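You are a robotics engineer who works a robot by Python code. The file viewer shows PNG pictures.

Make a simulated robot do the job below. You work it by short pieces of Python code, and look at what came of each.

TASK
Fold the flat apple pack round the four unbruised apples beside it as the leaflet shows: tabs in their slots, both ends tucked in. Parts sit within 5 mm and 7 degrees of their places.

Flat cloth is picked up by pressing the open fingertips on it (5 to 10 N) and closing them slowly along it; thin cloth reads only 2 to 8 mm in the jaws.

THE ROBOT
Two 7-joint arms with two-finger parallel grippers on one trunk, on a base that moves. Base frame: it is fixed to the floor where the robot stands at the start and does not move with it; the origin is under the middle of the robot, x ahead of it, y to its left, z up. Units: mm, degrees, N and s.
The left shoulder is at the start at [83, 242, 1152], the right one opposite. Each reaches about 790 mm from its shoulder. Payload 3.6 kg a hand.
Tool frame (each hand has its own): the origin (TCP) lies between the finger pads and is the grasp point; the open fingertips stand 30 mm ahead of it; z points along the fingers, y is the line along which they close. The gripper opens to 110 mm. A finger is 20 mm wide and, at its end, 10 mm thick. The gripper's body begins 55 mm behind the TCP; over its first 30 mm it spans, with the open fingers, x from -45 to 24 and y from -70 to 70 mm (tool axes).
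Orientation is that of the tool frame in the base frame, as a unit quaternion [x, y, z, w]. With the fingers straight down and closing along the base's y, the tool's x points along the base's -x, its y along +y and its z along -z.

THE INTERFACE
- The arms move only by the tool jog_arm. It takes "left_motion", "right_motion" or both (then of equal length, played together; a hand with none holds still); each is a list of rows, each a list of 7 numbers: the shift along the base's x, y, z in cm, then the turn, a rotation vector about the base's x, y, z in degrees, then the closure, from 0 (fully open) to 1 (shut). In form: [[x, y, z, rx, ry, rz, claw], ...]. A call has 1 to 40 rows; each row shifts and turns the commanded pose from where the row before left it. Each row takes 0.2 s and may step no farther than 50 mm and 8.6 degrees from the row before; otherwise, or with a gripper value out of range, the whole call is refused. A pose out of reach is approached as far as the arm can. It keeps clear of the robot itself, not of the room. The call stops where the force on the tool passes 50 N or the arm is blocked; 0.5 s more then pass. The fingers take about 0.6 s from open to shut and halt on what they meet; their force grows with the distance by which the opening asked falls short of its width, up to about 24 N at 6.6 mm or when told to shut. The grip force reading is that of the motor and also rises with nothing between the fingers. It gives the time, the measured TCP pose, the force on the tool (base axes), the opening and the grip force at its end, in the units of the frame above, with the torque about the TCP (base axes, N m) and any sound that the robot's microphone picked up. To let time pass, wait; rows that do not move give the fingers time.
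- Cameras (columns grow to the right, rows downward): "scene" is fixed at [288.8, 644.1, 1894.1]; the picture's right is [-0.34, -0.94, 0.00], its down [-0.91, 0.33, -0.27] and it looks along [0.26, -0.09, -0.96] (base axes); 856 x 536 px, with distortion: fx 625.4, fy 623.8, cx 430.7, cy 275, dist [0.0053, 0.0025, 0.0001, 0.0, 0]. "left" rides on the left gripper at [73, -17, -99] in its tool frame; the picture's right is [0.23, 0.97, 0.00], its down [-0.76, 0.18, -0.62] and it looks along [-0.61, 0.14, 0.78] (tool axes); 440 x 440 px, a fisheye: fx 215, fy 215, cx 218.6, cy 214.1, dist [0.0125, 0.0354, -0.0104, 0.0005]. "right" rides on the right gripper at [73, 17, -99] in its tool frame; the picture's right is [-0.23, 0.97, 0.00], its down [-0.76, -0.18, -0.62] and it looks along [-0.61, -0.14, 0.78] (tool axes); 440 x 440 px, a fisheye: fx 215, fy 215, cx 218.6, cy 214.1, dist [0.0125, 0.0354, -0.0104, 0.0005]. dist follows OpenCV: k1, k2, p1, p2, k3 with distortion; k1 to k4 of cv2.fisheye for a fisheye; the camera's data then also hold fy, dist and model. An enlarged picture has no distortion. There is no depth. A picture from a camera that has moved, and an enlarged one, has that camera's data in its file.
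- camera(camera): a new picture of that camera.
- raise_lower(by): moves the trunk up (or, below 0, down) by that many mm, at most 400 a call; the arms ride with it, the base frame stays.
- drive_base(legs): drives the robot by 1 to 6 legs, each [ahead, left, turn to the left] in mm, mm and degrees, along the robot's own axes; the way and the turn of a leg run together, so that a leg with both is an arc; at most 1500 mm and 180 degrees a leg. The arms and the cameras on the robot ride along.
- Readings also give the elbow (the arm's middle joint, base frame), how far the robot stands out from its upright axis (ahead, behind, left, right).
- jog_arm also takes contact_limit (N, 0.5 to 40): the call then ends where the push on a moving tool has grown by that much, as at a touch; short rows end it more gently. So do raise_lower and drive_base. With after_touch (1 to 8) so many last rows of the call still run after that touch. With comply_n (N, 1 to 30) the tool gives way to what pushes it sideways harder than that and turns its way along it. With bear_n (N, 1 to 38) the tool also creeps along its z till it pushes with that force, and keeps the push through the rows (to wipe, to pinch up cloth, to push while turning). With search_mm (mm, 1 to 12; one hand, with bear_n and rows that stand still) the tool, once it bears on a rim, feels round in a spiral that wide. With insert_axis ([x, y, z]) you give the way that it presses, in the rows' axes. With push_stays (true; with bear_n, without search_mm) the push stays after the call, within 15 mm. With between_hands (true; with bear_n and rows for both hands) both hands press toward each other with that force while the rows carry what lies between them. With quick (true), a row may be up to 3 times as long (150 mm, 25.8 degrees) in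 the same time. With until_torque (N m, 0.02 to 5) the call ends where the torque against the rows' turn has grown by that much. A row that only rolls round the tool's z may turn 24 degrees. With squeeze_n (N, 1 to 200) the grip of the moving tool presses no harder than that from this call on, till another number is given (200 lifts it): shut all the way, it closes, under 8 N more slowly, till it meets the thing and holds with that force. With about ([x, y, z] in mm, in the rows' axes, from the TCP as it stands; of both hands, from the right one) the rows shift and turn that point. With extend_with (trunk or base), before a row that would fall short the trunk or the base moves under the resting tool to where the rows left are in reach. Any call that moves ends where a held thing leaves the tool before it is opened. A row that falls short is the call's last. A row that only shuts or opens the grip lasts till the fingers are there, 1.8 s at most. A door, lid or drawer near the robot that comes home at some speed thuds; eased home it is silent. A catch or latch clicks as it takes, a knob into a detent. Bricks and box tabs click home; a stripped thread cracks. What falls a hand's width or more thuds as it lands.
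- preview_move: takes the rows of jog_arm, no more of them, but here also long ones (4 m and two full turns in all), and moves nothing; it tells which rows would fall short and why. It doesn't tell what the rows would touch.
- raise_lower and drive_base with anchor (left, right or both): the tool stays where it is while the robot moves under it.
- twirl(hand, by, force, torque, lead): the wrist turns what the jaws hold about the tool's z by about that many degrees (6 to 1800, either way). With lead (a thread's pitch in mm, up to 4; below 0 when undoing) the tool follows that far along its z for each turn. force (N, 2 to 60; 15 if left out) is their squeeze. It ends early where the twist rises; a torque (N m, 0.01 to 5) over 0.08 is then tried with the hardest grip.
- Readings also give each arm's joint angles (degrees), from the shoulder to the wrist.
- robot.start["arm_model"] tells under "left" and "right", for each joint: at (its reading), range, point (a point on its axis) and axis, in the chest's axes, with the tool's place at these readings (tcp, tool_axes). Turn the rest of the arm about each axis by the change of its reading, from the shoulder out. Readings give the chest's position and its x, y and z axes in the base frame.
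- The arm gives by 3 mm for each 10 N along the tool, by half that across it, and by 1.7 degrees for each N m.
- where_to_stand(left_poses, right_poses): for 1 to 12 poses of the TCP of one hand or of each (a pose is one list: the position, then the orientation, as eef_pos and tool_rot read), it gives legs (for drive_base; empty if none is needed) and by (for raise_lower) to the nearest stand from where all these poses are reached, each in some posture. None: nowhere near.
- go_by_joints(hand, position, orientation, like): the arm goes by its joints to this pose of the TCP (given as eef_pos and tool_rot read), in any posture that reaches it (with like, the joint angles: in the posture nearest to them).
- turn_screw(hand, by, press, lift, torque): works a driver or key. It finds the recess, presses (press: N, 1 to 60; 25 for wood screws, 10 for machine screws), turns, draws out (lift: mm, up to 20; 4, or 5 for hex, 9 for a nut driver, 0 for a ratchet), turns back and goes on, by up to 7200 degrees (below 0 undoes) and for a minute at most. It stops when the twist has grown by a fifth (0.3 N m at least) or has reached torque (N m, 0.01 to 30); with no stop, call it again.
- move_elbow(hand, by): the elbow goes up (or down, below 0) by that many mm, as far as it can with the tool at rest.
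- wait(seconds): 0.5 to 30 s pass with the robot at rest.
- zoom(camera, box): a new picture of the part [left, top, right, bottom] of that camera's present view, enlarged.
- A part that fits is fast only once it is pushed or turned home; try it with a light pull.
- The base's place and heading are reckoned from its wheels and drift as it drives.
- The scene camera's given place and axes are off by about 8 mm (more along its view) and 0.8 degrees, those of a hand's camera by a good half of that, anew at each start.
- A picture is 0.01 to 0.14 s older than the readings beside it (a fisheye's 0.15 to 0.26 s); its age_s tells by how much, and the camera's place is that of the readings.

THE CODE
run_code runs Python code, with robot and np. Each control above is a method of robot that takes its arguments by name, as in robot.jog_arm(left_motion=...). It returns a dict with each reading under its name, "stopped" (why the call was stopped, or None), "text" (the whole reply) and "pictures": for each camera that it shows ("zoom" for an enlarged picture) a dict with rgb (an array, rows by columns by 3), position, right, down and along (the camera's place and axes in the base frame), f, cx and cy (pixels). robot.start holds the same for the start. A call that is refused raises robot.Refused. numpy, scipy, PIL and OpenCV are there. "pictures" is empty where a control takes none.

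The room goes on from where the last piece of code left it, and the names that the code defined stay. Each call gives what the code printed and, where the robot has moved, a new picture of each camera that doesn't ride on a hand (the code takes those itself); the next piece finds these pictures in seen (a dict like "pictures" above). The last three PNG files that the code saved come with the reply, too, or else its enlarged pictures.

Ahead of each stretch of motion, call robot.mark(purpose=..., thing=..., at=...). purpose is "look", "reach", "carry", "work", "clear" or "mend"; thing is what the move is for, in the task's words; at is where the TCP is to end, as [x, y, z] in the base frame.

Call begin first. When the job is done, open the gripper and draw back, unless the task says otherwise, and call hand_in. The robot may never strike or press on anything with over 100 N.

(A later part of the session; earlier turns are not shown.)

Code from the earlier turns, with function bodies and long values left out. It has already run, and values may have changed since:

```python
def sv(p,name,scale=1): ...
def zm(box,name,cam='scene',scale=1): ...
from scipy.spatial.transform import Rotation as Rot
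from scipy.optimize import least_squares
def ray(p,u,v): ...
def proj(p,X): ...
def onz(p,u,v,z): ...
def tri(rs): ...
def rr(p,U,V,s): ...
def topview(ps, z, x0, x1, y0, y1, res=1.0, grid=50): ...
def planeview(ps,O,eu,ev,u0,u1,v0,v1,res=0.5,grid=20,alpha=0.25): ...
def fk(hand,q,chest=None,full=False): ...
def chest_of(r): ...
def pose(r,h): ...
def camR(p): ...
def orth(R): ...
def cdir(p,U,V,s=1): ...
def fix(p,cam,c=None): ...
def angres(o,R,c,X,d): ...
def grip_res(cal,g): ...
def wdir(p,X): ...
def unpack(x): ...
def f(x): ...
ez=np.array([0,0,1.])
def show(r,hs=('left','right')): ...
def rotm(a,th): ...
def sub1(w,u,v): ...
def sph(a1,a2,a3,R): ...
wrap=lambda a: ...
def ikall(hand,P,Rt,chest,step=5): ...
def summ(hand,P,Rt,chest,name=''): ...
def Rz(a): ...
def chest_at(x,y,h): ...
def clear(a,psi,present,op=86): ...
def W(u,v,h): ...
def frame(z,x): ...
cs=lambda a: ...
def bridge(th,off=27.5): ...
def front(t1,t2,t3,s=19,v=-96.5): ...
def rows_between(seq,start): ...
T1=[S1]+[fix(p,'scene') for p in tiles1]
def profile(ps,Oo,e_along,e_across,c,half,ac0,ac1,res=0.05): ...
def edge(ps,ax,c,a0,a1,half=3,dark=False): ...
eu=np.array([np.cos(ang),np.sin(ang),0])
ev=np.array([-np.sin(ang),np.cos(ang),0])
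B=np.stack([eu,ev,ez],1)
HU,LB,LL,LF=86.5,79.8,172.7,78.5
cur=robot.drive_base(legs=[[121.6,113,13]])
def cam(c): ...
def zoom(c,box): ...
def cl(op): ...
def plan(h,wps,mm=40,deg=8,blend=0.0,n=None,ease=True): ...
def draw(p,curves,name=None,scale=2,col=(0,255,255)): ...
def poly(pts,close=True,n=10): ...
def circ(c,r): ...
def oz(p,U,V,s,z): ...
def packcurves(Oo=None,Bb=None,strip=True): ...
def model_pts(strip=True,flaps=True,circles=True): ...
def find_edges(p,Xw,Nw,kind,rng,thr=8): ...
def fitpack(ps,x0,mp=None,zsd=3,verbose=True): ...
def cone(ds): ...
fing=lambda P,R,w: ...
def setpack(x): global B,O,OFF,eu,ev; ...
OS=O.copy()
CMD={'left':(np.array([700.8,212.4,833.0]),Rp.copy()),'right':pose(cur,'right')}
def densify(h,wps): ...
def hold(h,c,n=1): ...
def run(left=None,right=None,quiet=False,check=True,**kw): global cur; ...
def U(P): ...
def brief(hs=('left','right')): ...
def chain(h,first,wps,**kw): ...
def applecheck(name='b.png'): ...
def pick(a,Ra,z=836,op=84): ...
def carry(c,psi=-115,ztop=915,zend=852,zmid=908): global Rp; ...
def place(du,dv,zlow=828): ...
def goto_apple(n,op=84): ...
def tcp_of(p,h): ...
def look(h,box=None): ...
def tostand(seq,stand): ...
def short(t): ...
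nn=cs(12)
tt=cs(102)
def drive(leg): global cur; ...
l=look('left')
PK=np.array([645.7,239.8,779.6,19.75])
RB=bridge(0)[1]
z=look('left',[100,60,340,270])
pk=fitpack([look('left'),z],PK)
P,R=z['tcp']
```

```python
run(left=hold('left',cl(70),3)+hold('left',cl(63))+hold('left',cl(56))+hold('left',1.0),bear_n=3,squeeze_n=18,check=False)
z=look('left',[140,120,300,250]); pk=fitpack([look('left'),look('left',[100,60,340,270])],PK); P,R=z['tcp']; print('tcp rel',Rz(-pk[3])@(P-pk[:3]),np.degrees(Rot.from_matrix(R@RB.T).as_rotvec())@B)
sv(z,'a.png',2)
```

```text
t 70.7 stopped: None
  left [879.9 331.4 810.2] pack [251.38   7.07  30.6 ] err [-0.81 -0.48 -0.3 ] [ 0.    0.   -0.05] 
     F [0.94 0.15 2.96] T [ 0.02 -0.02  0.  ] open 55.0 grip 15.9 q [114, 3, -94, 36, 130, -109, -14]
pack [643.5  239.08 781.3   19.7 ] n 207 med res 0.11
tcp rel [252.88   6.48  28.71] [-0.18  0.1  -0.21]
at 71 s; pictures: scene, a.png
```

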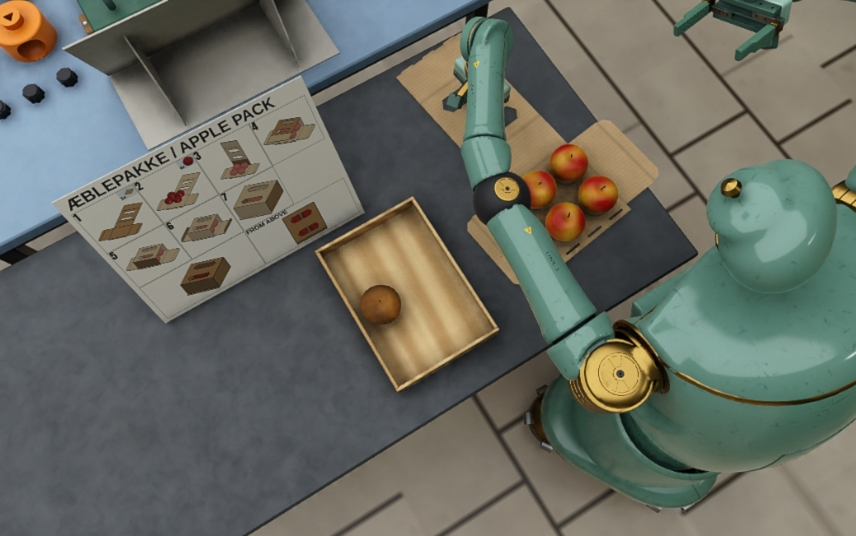

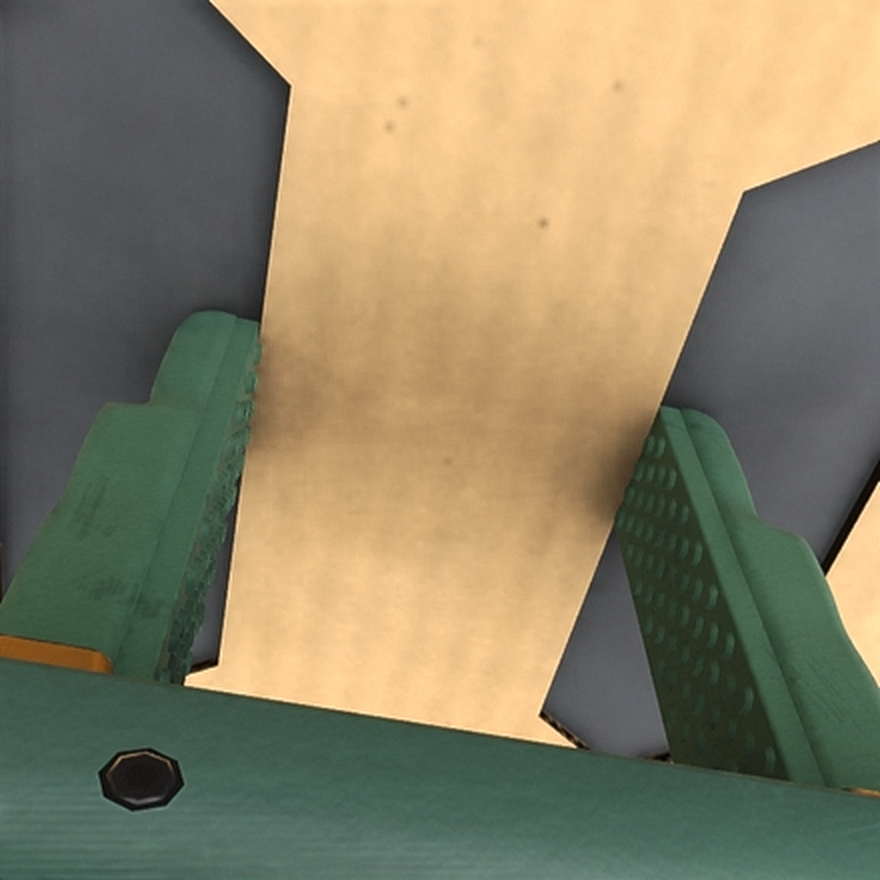

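```python
CMD['left']=(np.array([*CMD['left'][0][:2],809.8]),CMD['left'][1])
PB0,RB0=CMD['left']; HNG=PB0-166*eu-29.8*ez
def arc(th,off=0):
    Q=rotm(-ev,np.radians(th)); return HNG+Q@(PB0+off*ez-HNG),Q@RB0
robot.mark(purpose='work',thing='apple pack back wall',at=arc(82)[0].tolist())
run(left=[(*arc(t),1.0) for t in (1,3,6,10,14,18,22,25,25,25)])
z=look('left',[140,120,300,250]); sv(z,'a.png',1.5); sv(look('right'),'b.png',1.8); print(cur['left_elbow'])
```

```text
t 72.8 stopped: None
  left [853.4 321.1 875. ] pack [222.95   6.33  95.4 ] err [-1.09 -1.21 -2.16] [-0.04  0.13  0.09] 
     F [ 0.24 -0.3  -1.42] T [ 0.16 -0.08  0.  ] open 55.0 grip 16.3 q [124, 19, -98, 81, 108, -96, 10]
[569.1, 495.0, 1049.8]
at 73 s; pictures: scene, a.png, b.png
```

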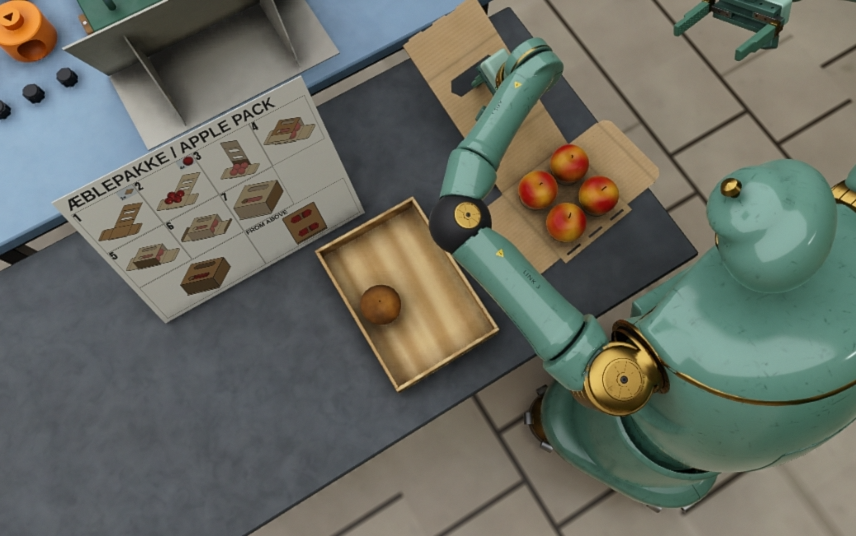

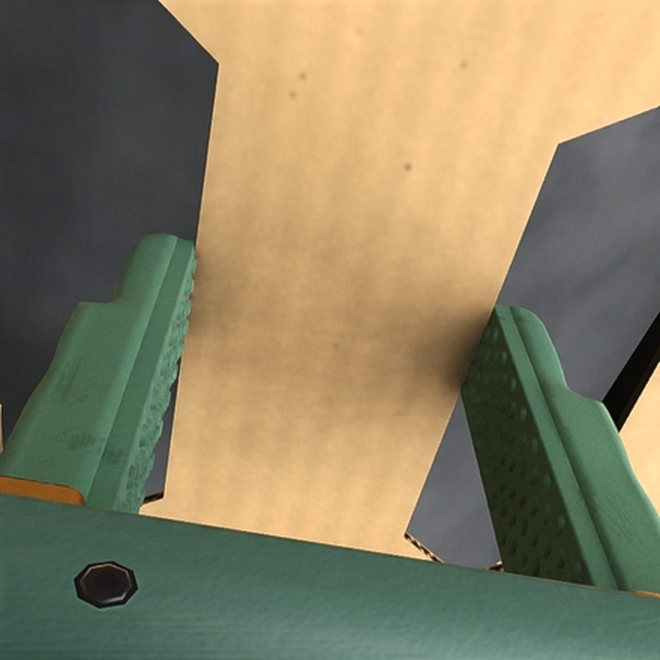

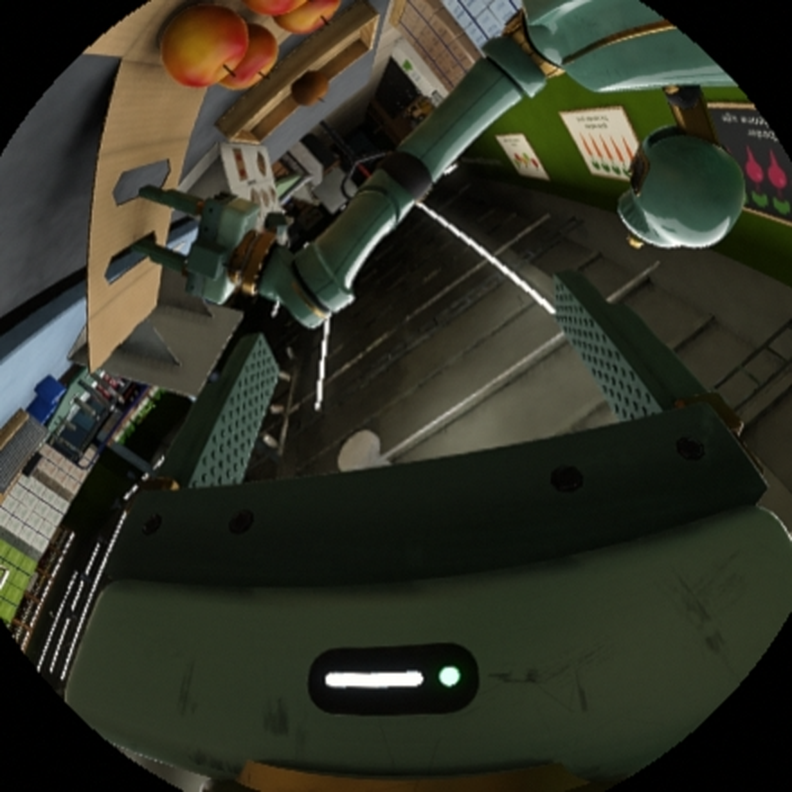

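```python
MPB=model_pts(strip=False,circles=False)
def scene_pack(mp=None,x0=None):
    p=look('scene',[455,105,675,295]); return fitpack([p],[*OS,19.78] if x0 is None else x0,MPB if mp is None else mp,zsd=0.01),p
PS0=fitpack(T1[1:],[*OS,19.78],MPB,zsd=0.01)
ps,p=scene_pack(); print(B.T@(ps[:3]-PS0[:3]))
draw(p,packcurves(ps[:3],Rz(ps[3]),False)+[np.array([ps[:3]+Rz(ps[3])@[a,b,56]]) for a in(-42,42) for b in(-42,42)],'a.png',1.4);
```

```text
pack [645.29 239.91 780.63  19.65] n 167 med res 0.1
pack [643.27 238.35 780.63  19.76] n 92 med res 0.09
[-2.43 -0.79  0.  ]
at 73 s; pictures: a.png
```

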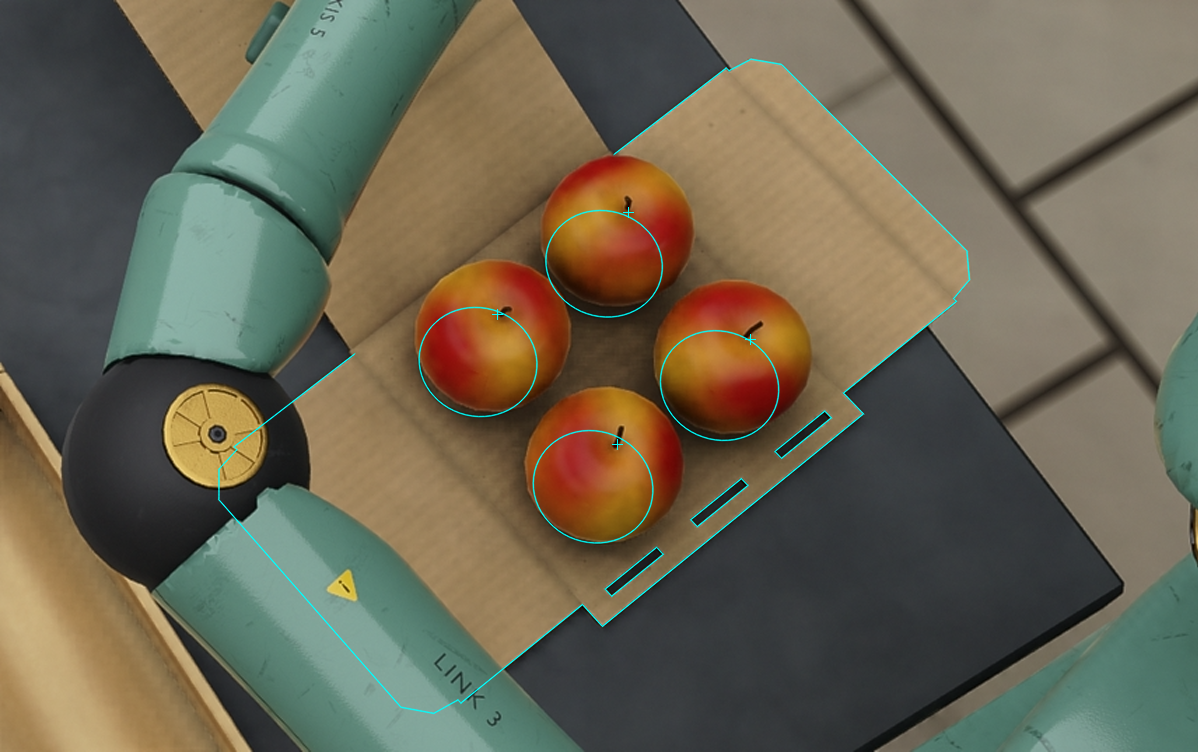

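```python
PK=np.array([*(PK[:3]-2.0*eu-0.8*ev),19.8]); PK[2]=780.2; setpack(PK)
ths=[26.5,29.5]+list(np.arange(33.5,78,4))+[80.5,82]
sq=[]
for t in ths:
    P,R=arc(t); sq.append((P+ez*1.2*(t-25)/57,R,1.0))
sq+=[sq[-1]]*2
rq=plan('right',[(*front(82,82,82,v=-140),cl(44))],n=len(ths)); rq+=[rq[-1]]*2
run(left=sq,right=rq); print(cur['left_elbow'],cur['right_elbow'])
z=look('left',[140,120,300,250]); sv(z,'a.png',1.2); r=look('right'); sv(r,'b.png',2)
```

```text
t 76.6 stopped: None
  left [718.7 274.  950.3] pack [ 82.27   8.25 170.1 ] err [0.48 0.12 0.57] [-0.27 -0.33  0.14] 
     F [1.32 2.09 3.57] T [-0.02 -0.18  0.02] open 55.0 grip 16.0 q [147, 9, -121, 134, 88, -134, 95]
  right [ 807.3  150.3 1048.7] pack [ 123.73 -138.15  268.5 ] err [-0.56  1.85  1.14] [-0.08 -0.24  0.24] 
     F [0.1  0.2  0.34] T [-0.01  0.03  0.05] open 42.9 grip 0.1 q [-40, 144, 55, 83, 12, 73, 63]
[543.7, 436.5, 1156.7] [666.4, -225.9, 1102.1]
at 77 s; pictures: scene, a.png, b.png
```

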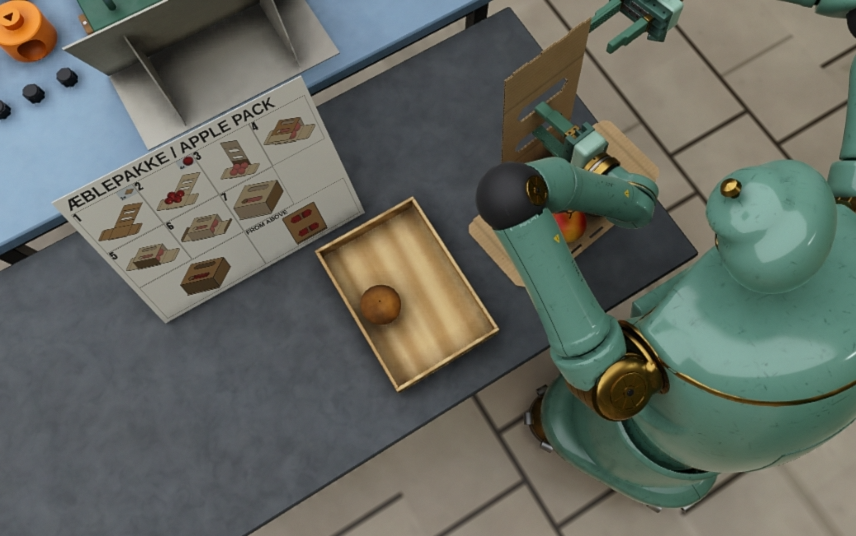

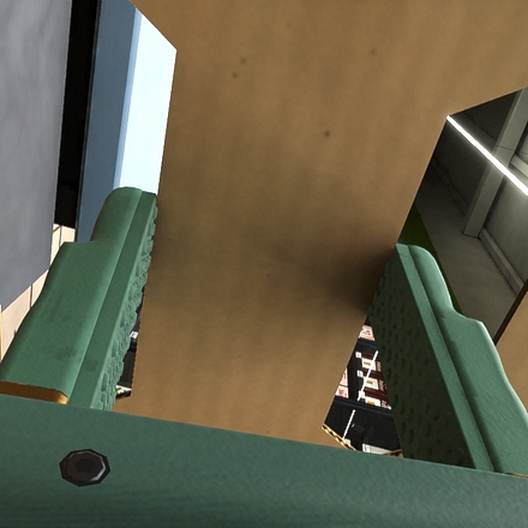

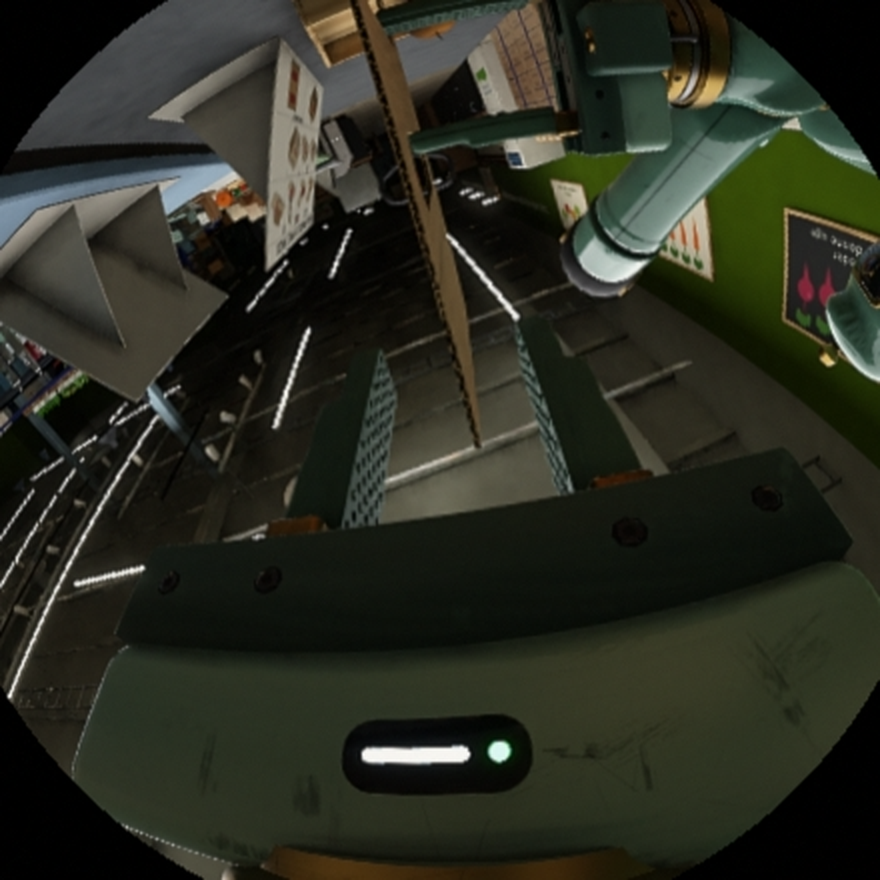

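```python
def strip_frames(t1,t2,t3,pk=None):
    pk=PK if pk is None else pk; Q=Rz(pk[3]); p=np.array([HU,-1.5]); out=[]
    for t,L in ((t1,LB),(t2,LL),(t3,LF)):
        a=cs(t); n=cs(t+90); out.append((pk[:3]+Q@[p[0],0,p[1]],Q@np.array([[a[0],0,n[0]],[0,1,0],[a[1],0,n[1]]]))); p=p+L*a
    return out
FRONT=[(0,-86.3),(78.6,-86.3)]+[q for c in(-56,0,56) for q in((78.6,c-16),(81.6,c-14),(81.6,c+14),(78.6,c+16))]+[(78.6,86.3),(0,86.3)]
WIN=[[(a,-45.6),((a+b)/2,-57.4),(b,-45.6),(b,45.6),((a+b)/2,57.4),(a,45.6)] for a,b in((22.8,58.4),(114.3,149.9))]
def pcurve(F,pts,n): return poly([F[0]+F[1]@np.array([a,b,n]) for a,b in pts])
def strip_curves(Fs,n=1.5):
    rect=lambda L:[(0,-86.3),(L,-86.3),(L,86.3),(0,86.3)]
    return [pcurve(Fs[0],rect(LB),n),pcurve(Fs[1],rect(LL),n),pcurve(Fs[2],FRONT,n)]+[pcurve(Fs[1],w,n) for w in WIN]
Fs=strip_frames(82,82,82)
zr=look('right',[120,30,330,250])
draw(zr,strip_curves(Fs)+fing(*zr['tcp'],cur['right_opening']/2),'a.png')
zs=look('scene',[470,0,680,170]); draw(zs,strip_curves(Fs)+fing(*zr['tcp'],cur['right_opening']/2),'b.png',1.4);
ps,p=scene_pack()
```

```text
pack [641.74 238.33 780.63  20.31] n 53 med res 0.02
at 77 s; pictures: a.png, b.png
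```

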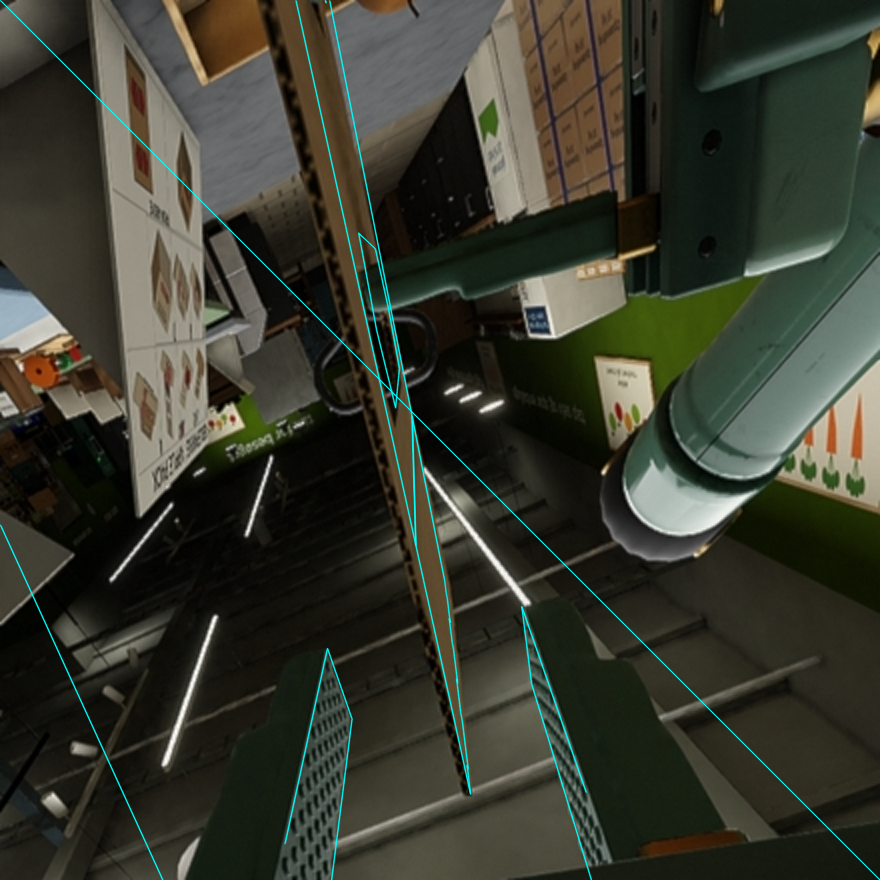

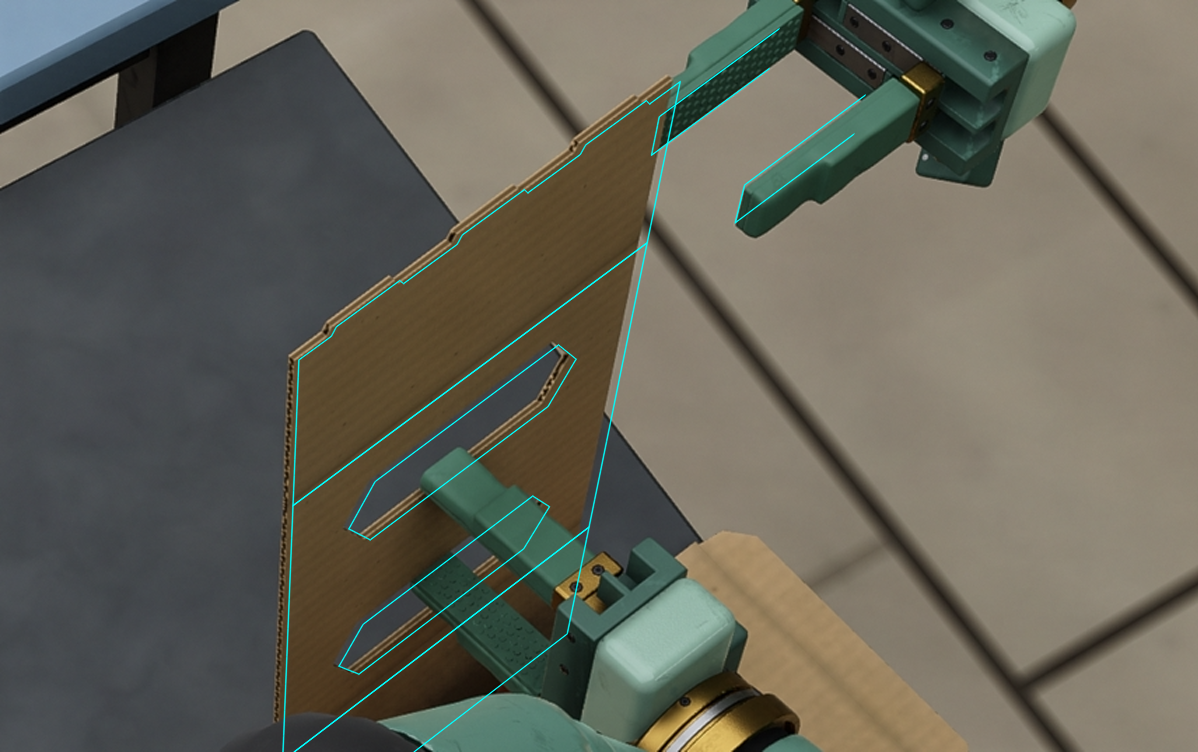

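```python
PK=np.array([PK[0]-1.2,PK[1],780.2,20.35]); setpack(PK)
P,R=front(82.7,82.7,82.7,v=-97); P0_,_=front(82,82,82,v=-97); P=P0_+3.0*eu-0.5*ez
robot.mark(purpose='reach',thing='apple pack front panel',at=P.tolist())
run(right=plan('right',[(P,R,cl(24))],mm=15))
zr=look('right',[120,30,330,270]); Fs=strip_frames(80,82.7,82.7)
def vis(p,cv): return [c[(c-p['position'])@p['along']>15] for c in cv if ((c-p['position'])@p['along']>15).sum()>0]
draw(zr,vis(zr,strip_curves(Fs)[1:]+fing(*zr['tcp'],cur['right_opening']/2)),'a.png')
zs=look('scene',[520,0,660,100]); draw(zs,strip_curves(Fs)+fing(*zr['tcp'],cur['right_opening']/2),'b.png',1.4);
```

```text
t 77.8 stopped: None
  right [ 793.4  194.2 1047.3] pack [125.76 -93.76 267.1 ] err [-1.53  3.24  0.24] [-0.18 -0.1  -0.2 ] 
     F [-0.27 -0.43 -0.3 ] T [-0.01  0.    0.02] open 23.7 grip 0.1 q [-43, 147, 62, 84, 12, 64, 67]
at 78 s; pictures: scene, a.png, b.png
```

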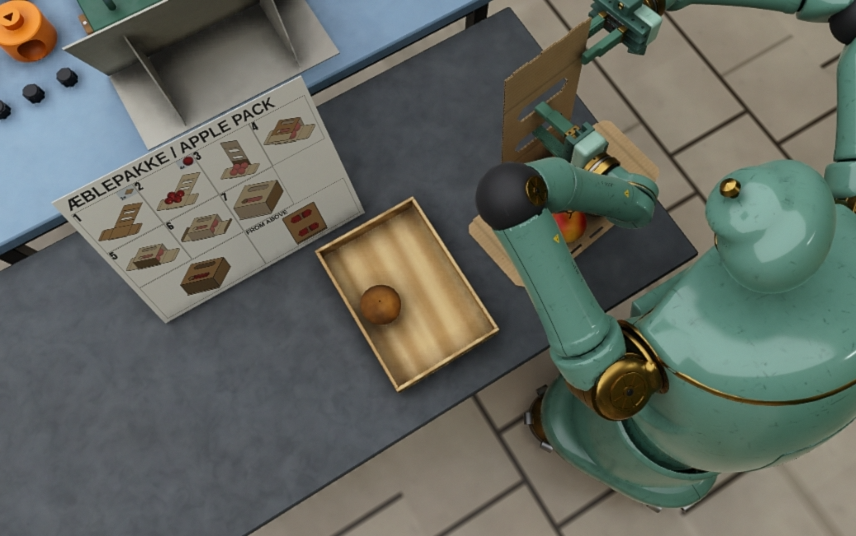

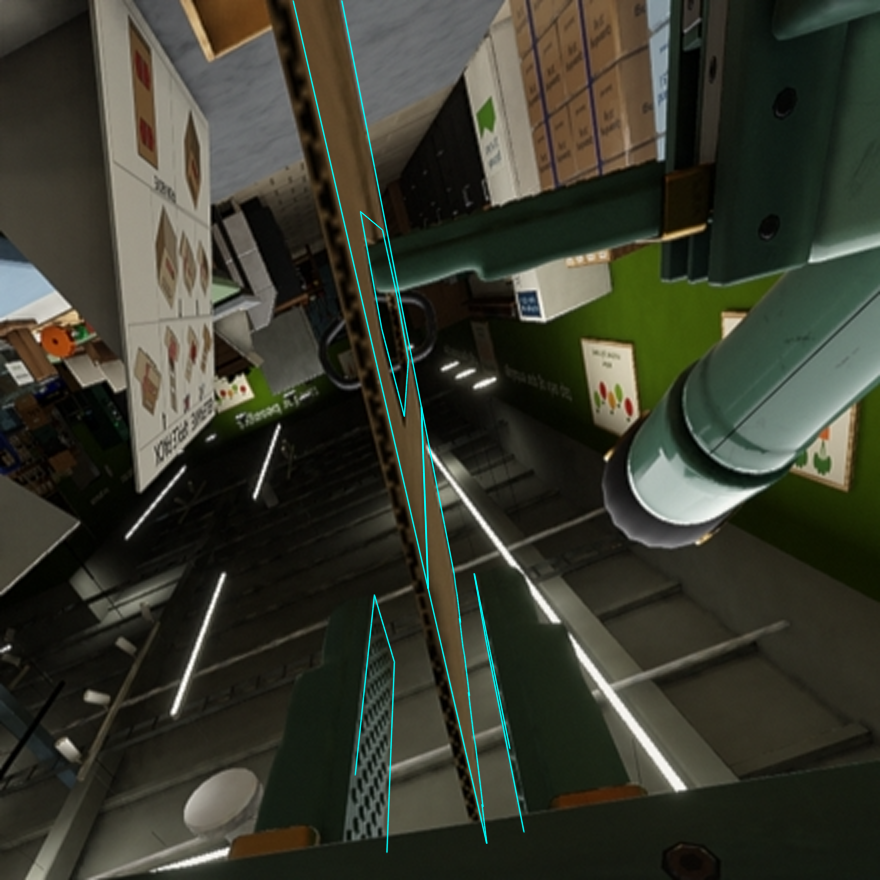

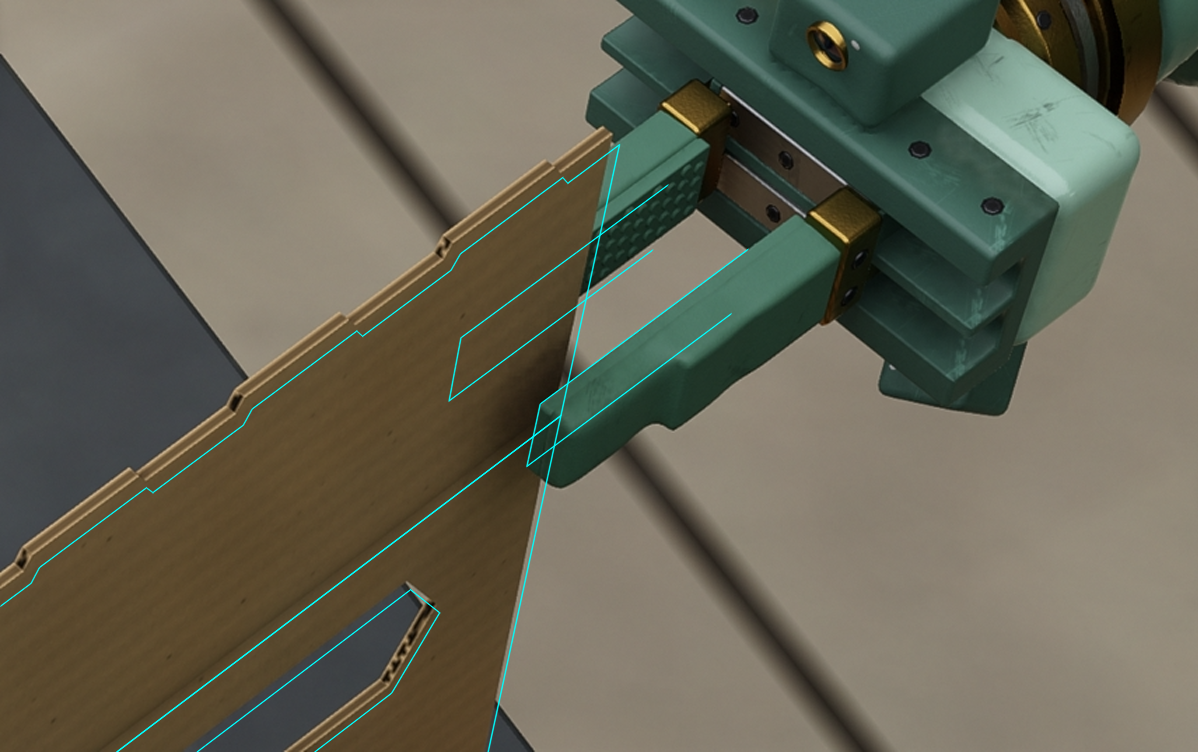

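```python
run(right=hold('right',cl(12))+hold('right',1.0),check=False); brief(['left'])
Pl,Rl=CMD['left']
RS=frame([0,-np.sin(np.radians(18)),-np.cos(np.radians(18))],[0,1,0])
def Rb(t): return bridge(t)[1]
wp=[(Pl-14*Rl[:,2],Rl,cl(68)),(Pl-28*Rl[:,2]+15*ev,Rb(62),cl(68)),(W(45,110,165),Rb(25),cl(80)),(W(20,150,110),RS,cl(90)),(W(15,150,45),RS,cl(90))]
sq=plan('left',wp,mm=36,deg=7.5,blend=0.6)
print(len(sq),robot.preview_move(left_motion=rows_between(sq,CMD['left']))['text'])
zr=look('right',[120,30,330,270]); draw(zr,fing(*zr['tcp'],cur['right_opening']/2),'a.png');
```

```text
t 78.8 stopped: None
  right [ 792.2  191.2 1049.1] pack [123.59 -96.15 268.9 ] err [-3.7   0.85  2.04] [-0.14 -0.17 -0.27] 
     F [ 0.14 -0.04  1.08] T [-0.02  0.01  0.09] open 2.0 grip 24.0 q [-43, 146, 62, 84, 12, 65, 67]
t 78.8 stopped: None
  left [718.5 273.7 950.3] pack [ 83.18   6.83 170.1 ] err [ 0.19 -0.09  0.57] [-0.12 -0.42  0.06] 
     F [1.2  1.68 3.05] T [ 0.01 -0.18  0.07] open 55.0 grip 16.6 q [147, 9, -120, 134, 88, -134, 95]
15 every row is in reach
at 79 s; pictures: scene, a.png
```

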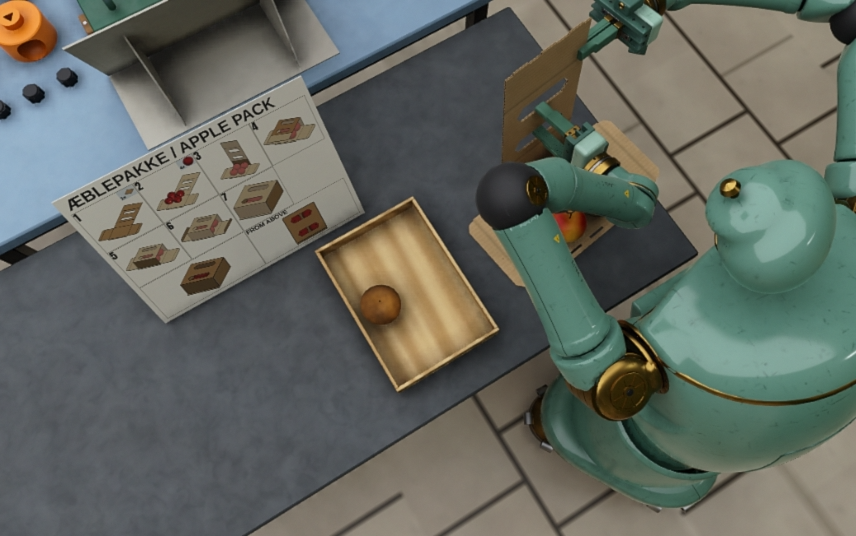

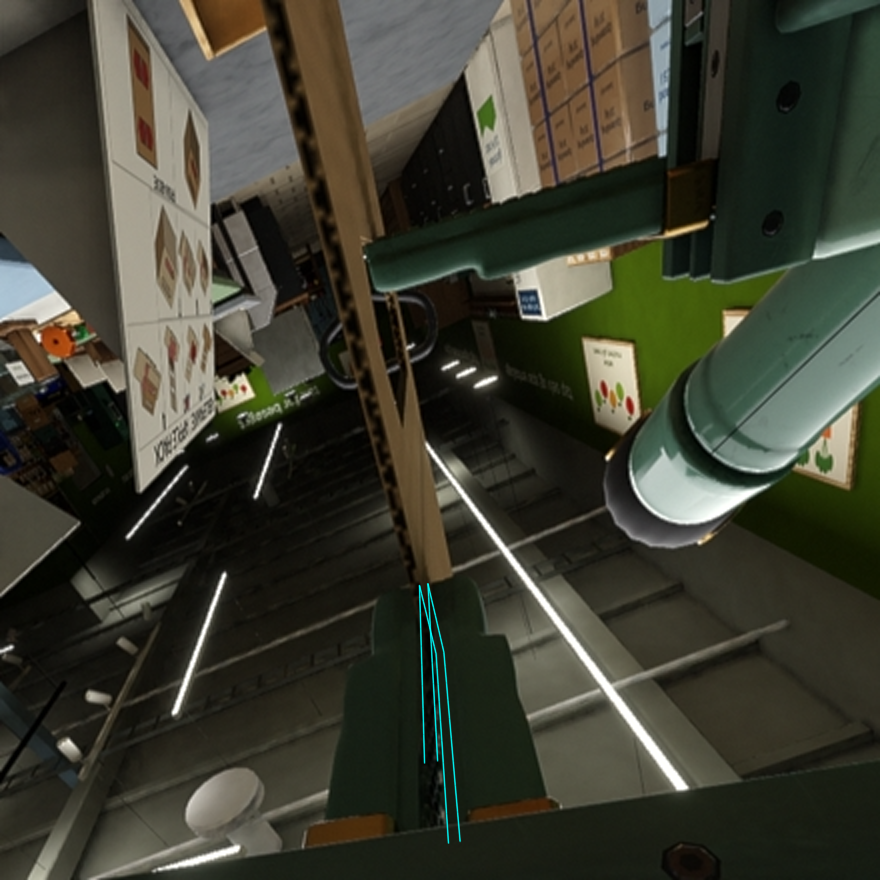

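```python
robot.mark(purpose='clear',thing='apple pack lid',at=wp[1][0].tolist())
run(left=hold('left',cl(68)),check=False,squeeze_n=200,quiet=True)
robot.mark(purpose='reach',thing='apple pack left end',at=W(15,150,32).tolist())
run(left=plan('left',wp,mm=36,deg=7.5,blend=0.6)); brief(['right'])
l=look('left'); zl=look('left',[80,40,360,270]); pk=fitpack([l,zl],PK,MPB); ps,p=scene_pack(x0=ps)
draw(zl,vis(zl,packcurves(pk[:3],Rz(pk[3]),False)),'a.png',1.6)
zs=look('scene',[470,0,680,170]); draw(zs,strip_curves(strip_frames(82,82,82,ps)),'b.png',1.4);
```

```text
t 83.6 stopped: None
  left [603.5 383.4 824.1] pack [ 13.5  149.67  43.9 ] err [-1.5  -0.33 -1.1 ] [-0.04  0.32 -0.19] 
     F [0.3  0.53 0.  ] T [0.02 0.03 0.  ] open 90.4 grip 0.0 q [115, 65, -90, 131, 124, -88, 10]
t 83.6 stopped: None
  right [ 792.2  191.2 1048.9] pack [123.59 -96.15 268.7 ] err [-3.7   0.85  1.84] [-0.18 -0.1  -0.2 ] 
     F [ 1.07 -1.14  2.5 ] T [ 0.02 -0.01  0.07] open 2.0 grip 24.2 q [-43, 147, 62, 84, 12, 65, 67]
pack [641.78 236.75 779.19  20.38] n 116 med res 0.09
pack [641.66 237.96 780.63  20.27] n 101 med res 0.09
at 84 s; pictures: scene, a.png, b.png
```

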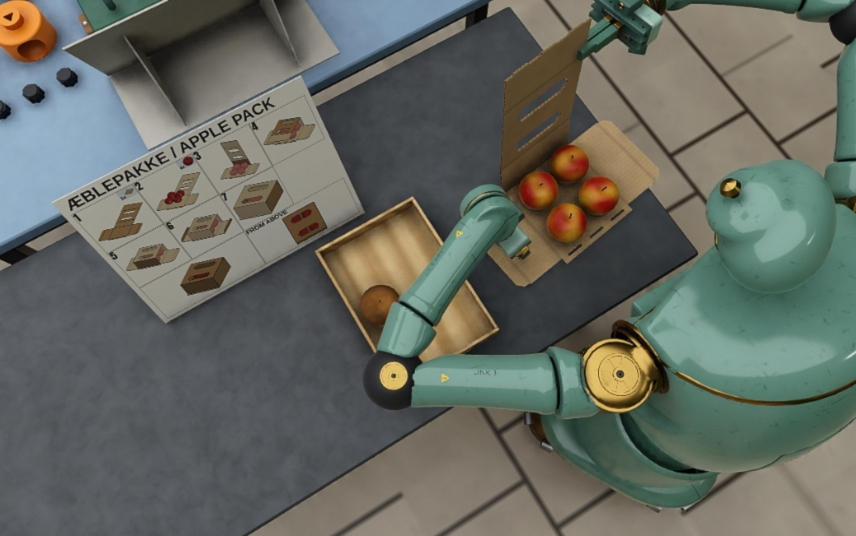

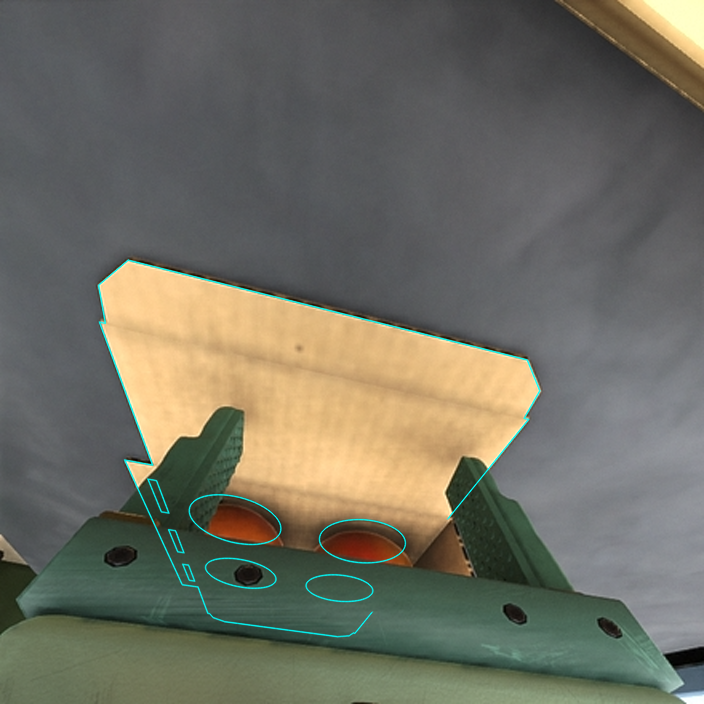

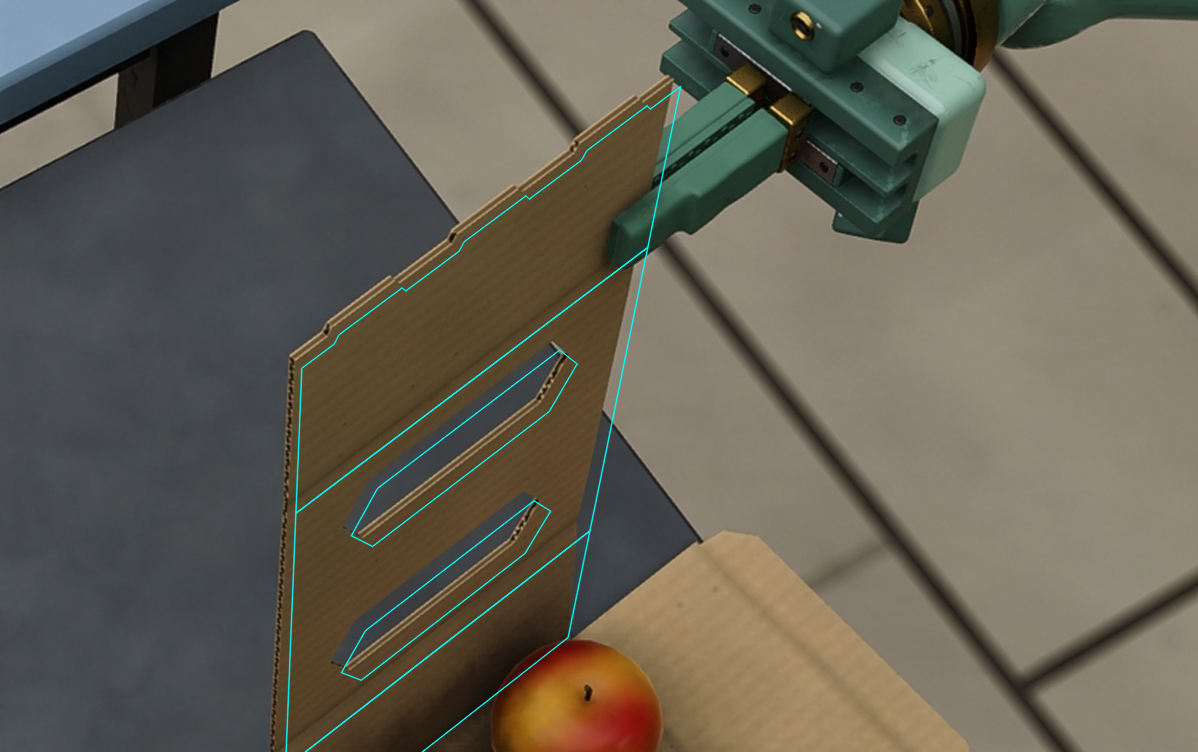

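```python
def pixres(p,X,U,V,s): return proj(p,X)[0]-np.array([(U+.5)/s-.5,(V+.5)/s-.5])
def FP(F,a,b,n): return F[0]+F[1]@np.array([a,b,n],float)
def f(t):
    Fs=strip_frames(*t,ps)
    return np.concatenate([pixres(zs,FP(Fs[2],78.6,86.3,1.5),293,358,1.4),pixres(zs,FP(Fs[2],78.6,-86.3,1.5),673,80,1.4),pixres(zs,FP(Fs[1],132.1,-57.4,1.5),567,353,1.4),pixres(zs,FP(Fs[1],40.6,-57.4,1.5),540,501,1.4),pixres(zs,FP(Fs[1],132.1,57.4,1.5),344,526,1.4),pixres(zs,FP(Fs[1],40.6,57.4,1.5),332,661,1.4)])
s=least_squares(f,[80,82,82]); T0=s.x; print(T0,s.fun)
PK=np.array([641.7,237.5,779.9,20.3]); setpack(PK)
F3=strip_frames(*T0)[2]
for nm,(P,R) in (('cmd',CMD['right']),('meas',pose(cur,'right')),('cam',look('right')['tcp'])):
    print(nm,F3[1].T@(P-F3[0]),np.degrees(Rot.from_matrix(R@front(*T0)[1].T).as_rotvec())@B)
P,R=CMD['left']
run(left=plan('left',[(P-20*ez,R,cl(90))],mm=2.5,ease=False),contact_limit=4)
```

```text
[77.43 82.42 82.62] [-0.22  1.95 -1.35 -0.19 -0.32  1.83 -0.25  0.77 -2.1   0.65 -0.85  1.47]
cmd [ 19.69 -96.48   0.39] [ 0.   -0.08  0.05]
meas [ 21.04 -95.64   4.3 ] [-0.18 -0.19 -0.15]
cam [ 20.04 -95.15   2.04] [-0.14 -0.09 -0.25]
t 85.3 stopped: stopped in row 6 (left hand): the force on the tool changed by as much as was asked; the commanded pose now lies on the row's line, as far along as the tool got
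  left [604.6 383.7 815.3] pack [ 15.93 149.99  35.4 ] err [-0.36 -0.43  0.  ] [ 0.09  0.16 -0.01] 
     F [0.56 0.65 1.6 ] T [ 0.   -0.14  0.05] open 90.4 grip 0.5 q [113, 65, -90, 131, 122, -87, 9]
at 85 s; pictures: scene
```

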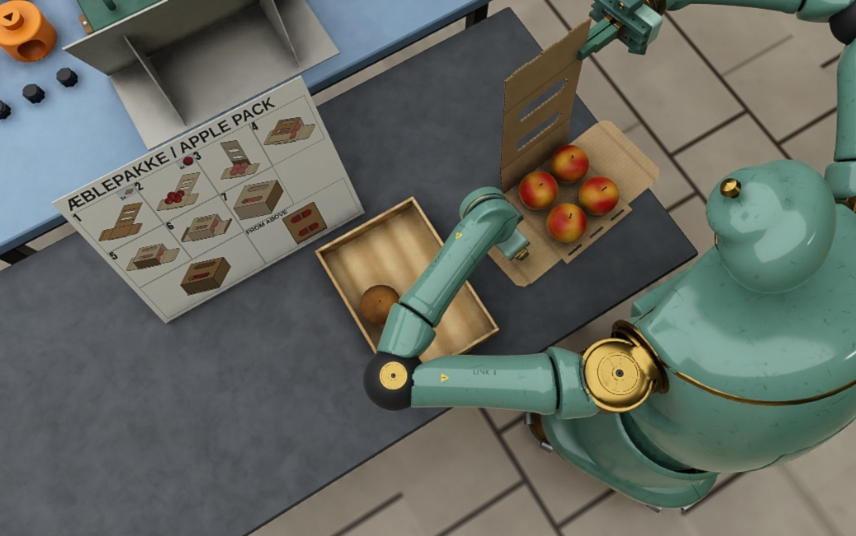

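```python
from scipy.interpolate import PchipInterpolator
def frontT(t): return front(*t,s=19.8,v=-96.5)
DOFF=CMD['right'][0]-frontT(T0)[0]; print(DOFF)
def foldpath(keys,mm=20,deg=6,fn=frontT):
    keys=np.array(keys,float); L=[0]
    for a,b in zip(keys,keys[1:]):
        (P1,R1_),(P2,R2_)=fn(a),fn(b); L.append(L[-1]+max(np.linalg.norm(P2-P1)/mm,np.degrees(Rot.from_matrix(R2_@R1_.T).magnitude())/deg))
    n=int(np.ceil(L[-1]))+2; w=np.ones(n); w[0]=w[-1]=0.3; w[1]=w[-2]=0.7
    return PchipInterpolator(L,keys)(np.cumsum(w)/w.sum()*L[-1])
ts=foldpath([T0,(87,100,102),(90,125,129),(90,150,156),(89,175,183)])
sq=[(frontT(t)[0]+DOFF,frontT(t)[1],1.0) for t in ts]; sq+=[sq[-1]]*2; TC=ts[-1]
P,R=CMD['left']; lq=[(P-1.0*ez,R,cl(90))]*len(sq)
robot.mark(purpose='work',thing='apple pack lid',at=sq[-1][0].tolist())
run(left=lq,right=sq); print(cur['right_elbow'])
ps,p=scene_pack(x0=ps)
zs=look('scene',[490,120,700,290]); draw(zs,strip_curves(strip_frames(*TC,ps),-1.5),'b.png',1.4)
r=look('right'); draw(r,vis(r,strip_curves(strip_frames(*TC))[:3]),'a.png');
```

```text
[-0.38 -0.12 -0.06]
t 89.8 stopped: None
  left [604.8 383.7 815.2] pack [ 16.11 149.92  35.3 ] err [-0.17 -0.5   0.9 ] [ 0.09  0.16 -0.01] 
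     F [-0.41  0.23  0.93] T [ 0.02 -0.05  0.01] open 90.4 grip 0.1 q [113, 65, -90, 131, 122, -87, 9]
  right [574.2 109.5 874. ] pack [-107.72  -96.63   94.1 ] err [-3.39 -0.15  1.85] [-0.04  0.04  0.06] 
     F [-0.48 -1.47 -0.39] T [0.02 0.06 0.04] open 2.0 grip 24.3 q [-66, 118, 60, 137, 14, 32, -58]
[615.0, -338.1, 982.4]
pack [641.88 238.3  780.63  20.41] n 51 med res 0.08
at 90 s; pictures: scene, b.png, a.png
```

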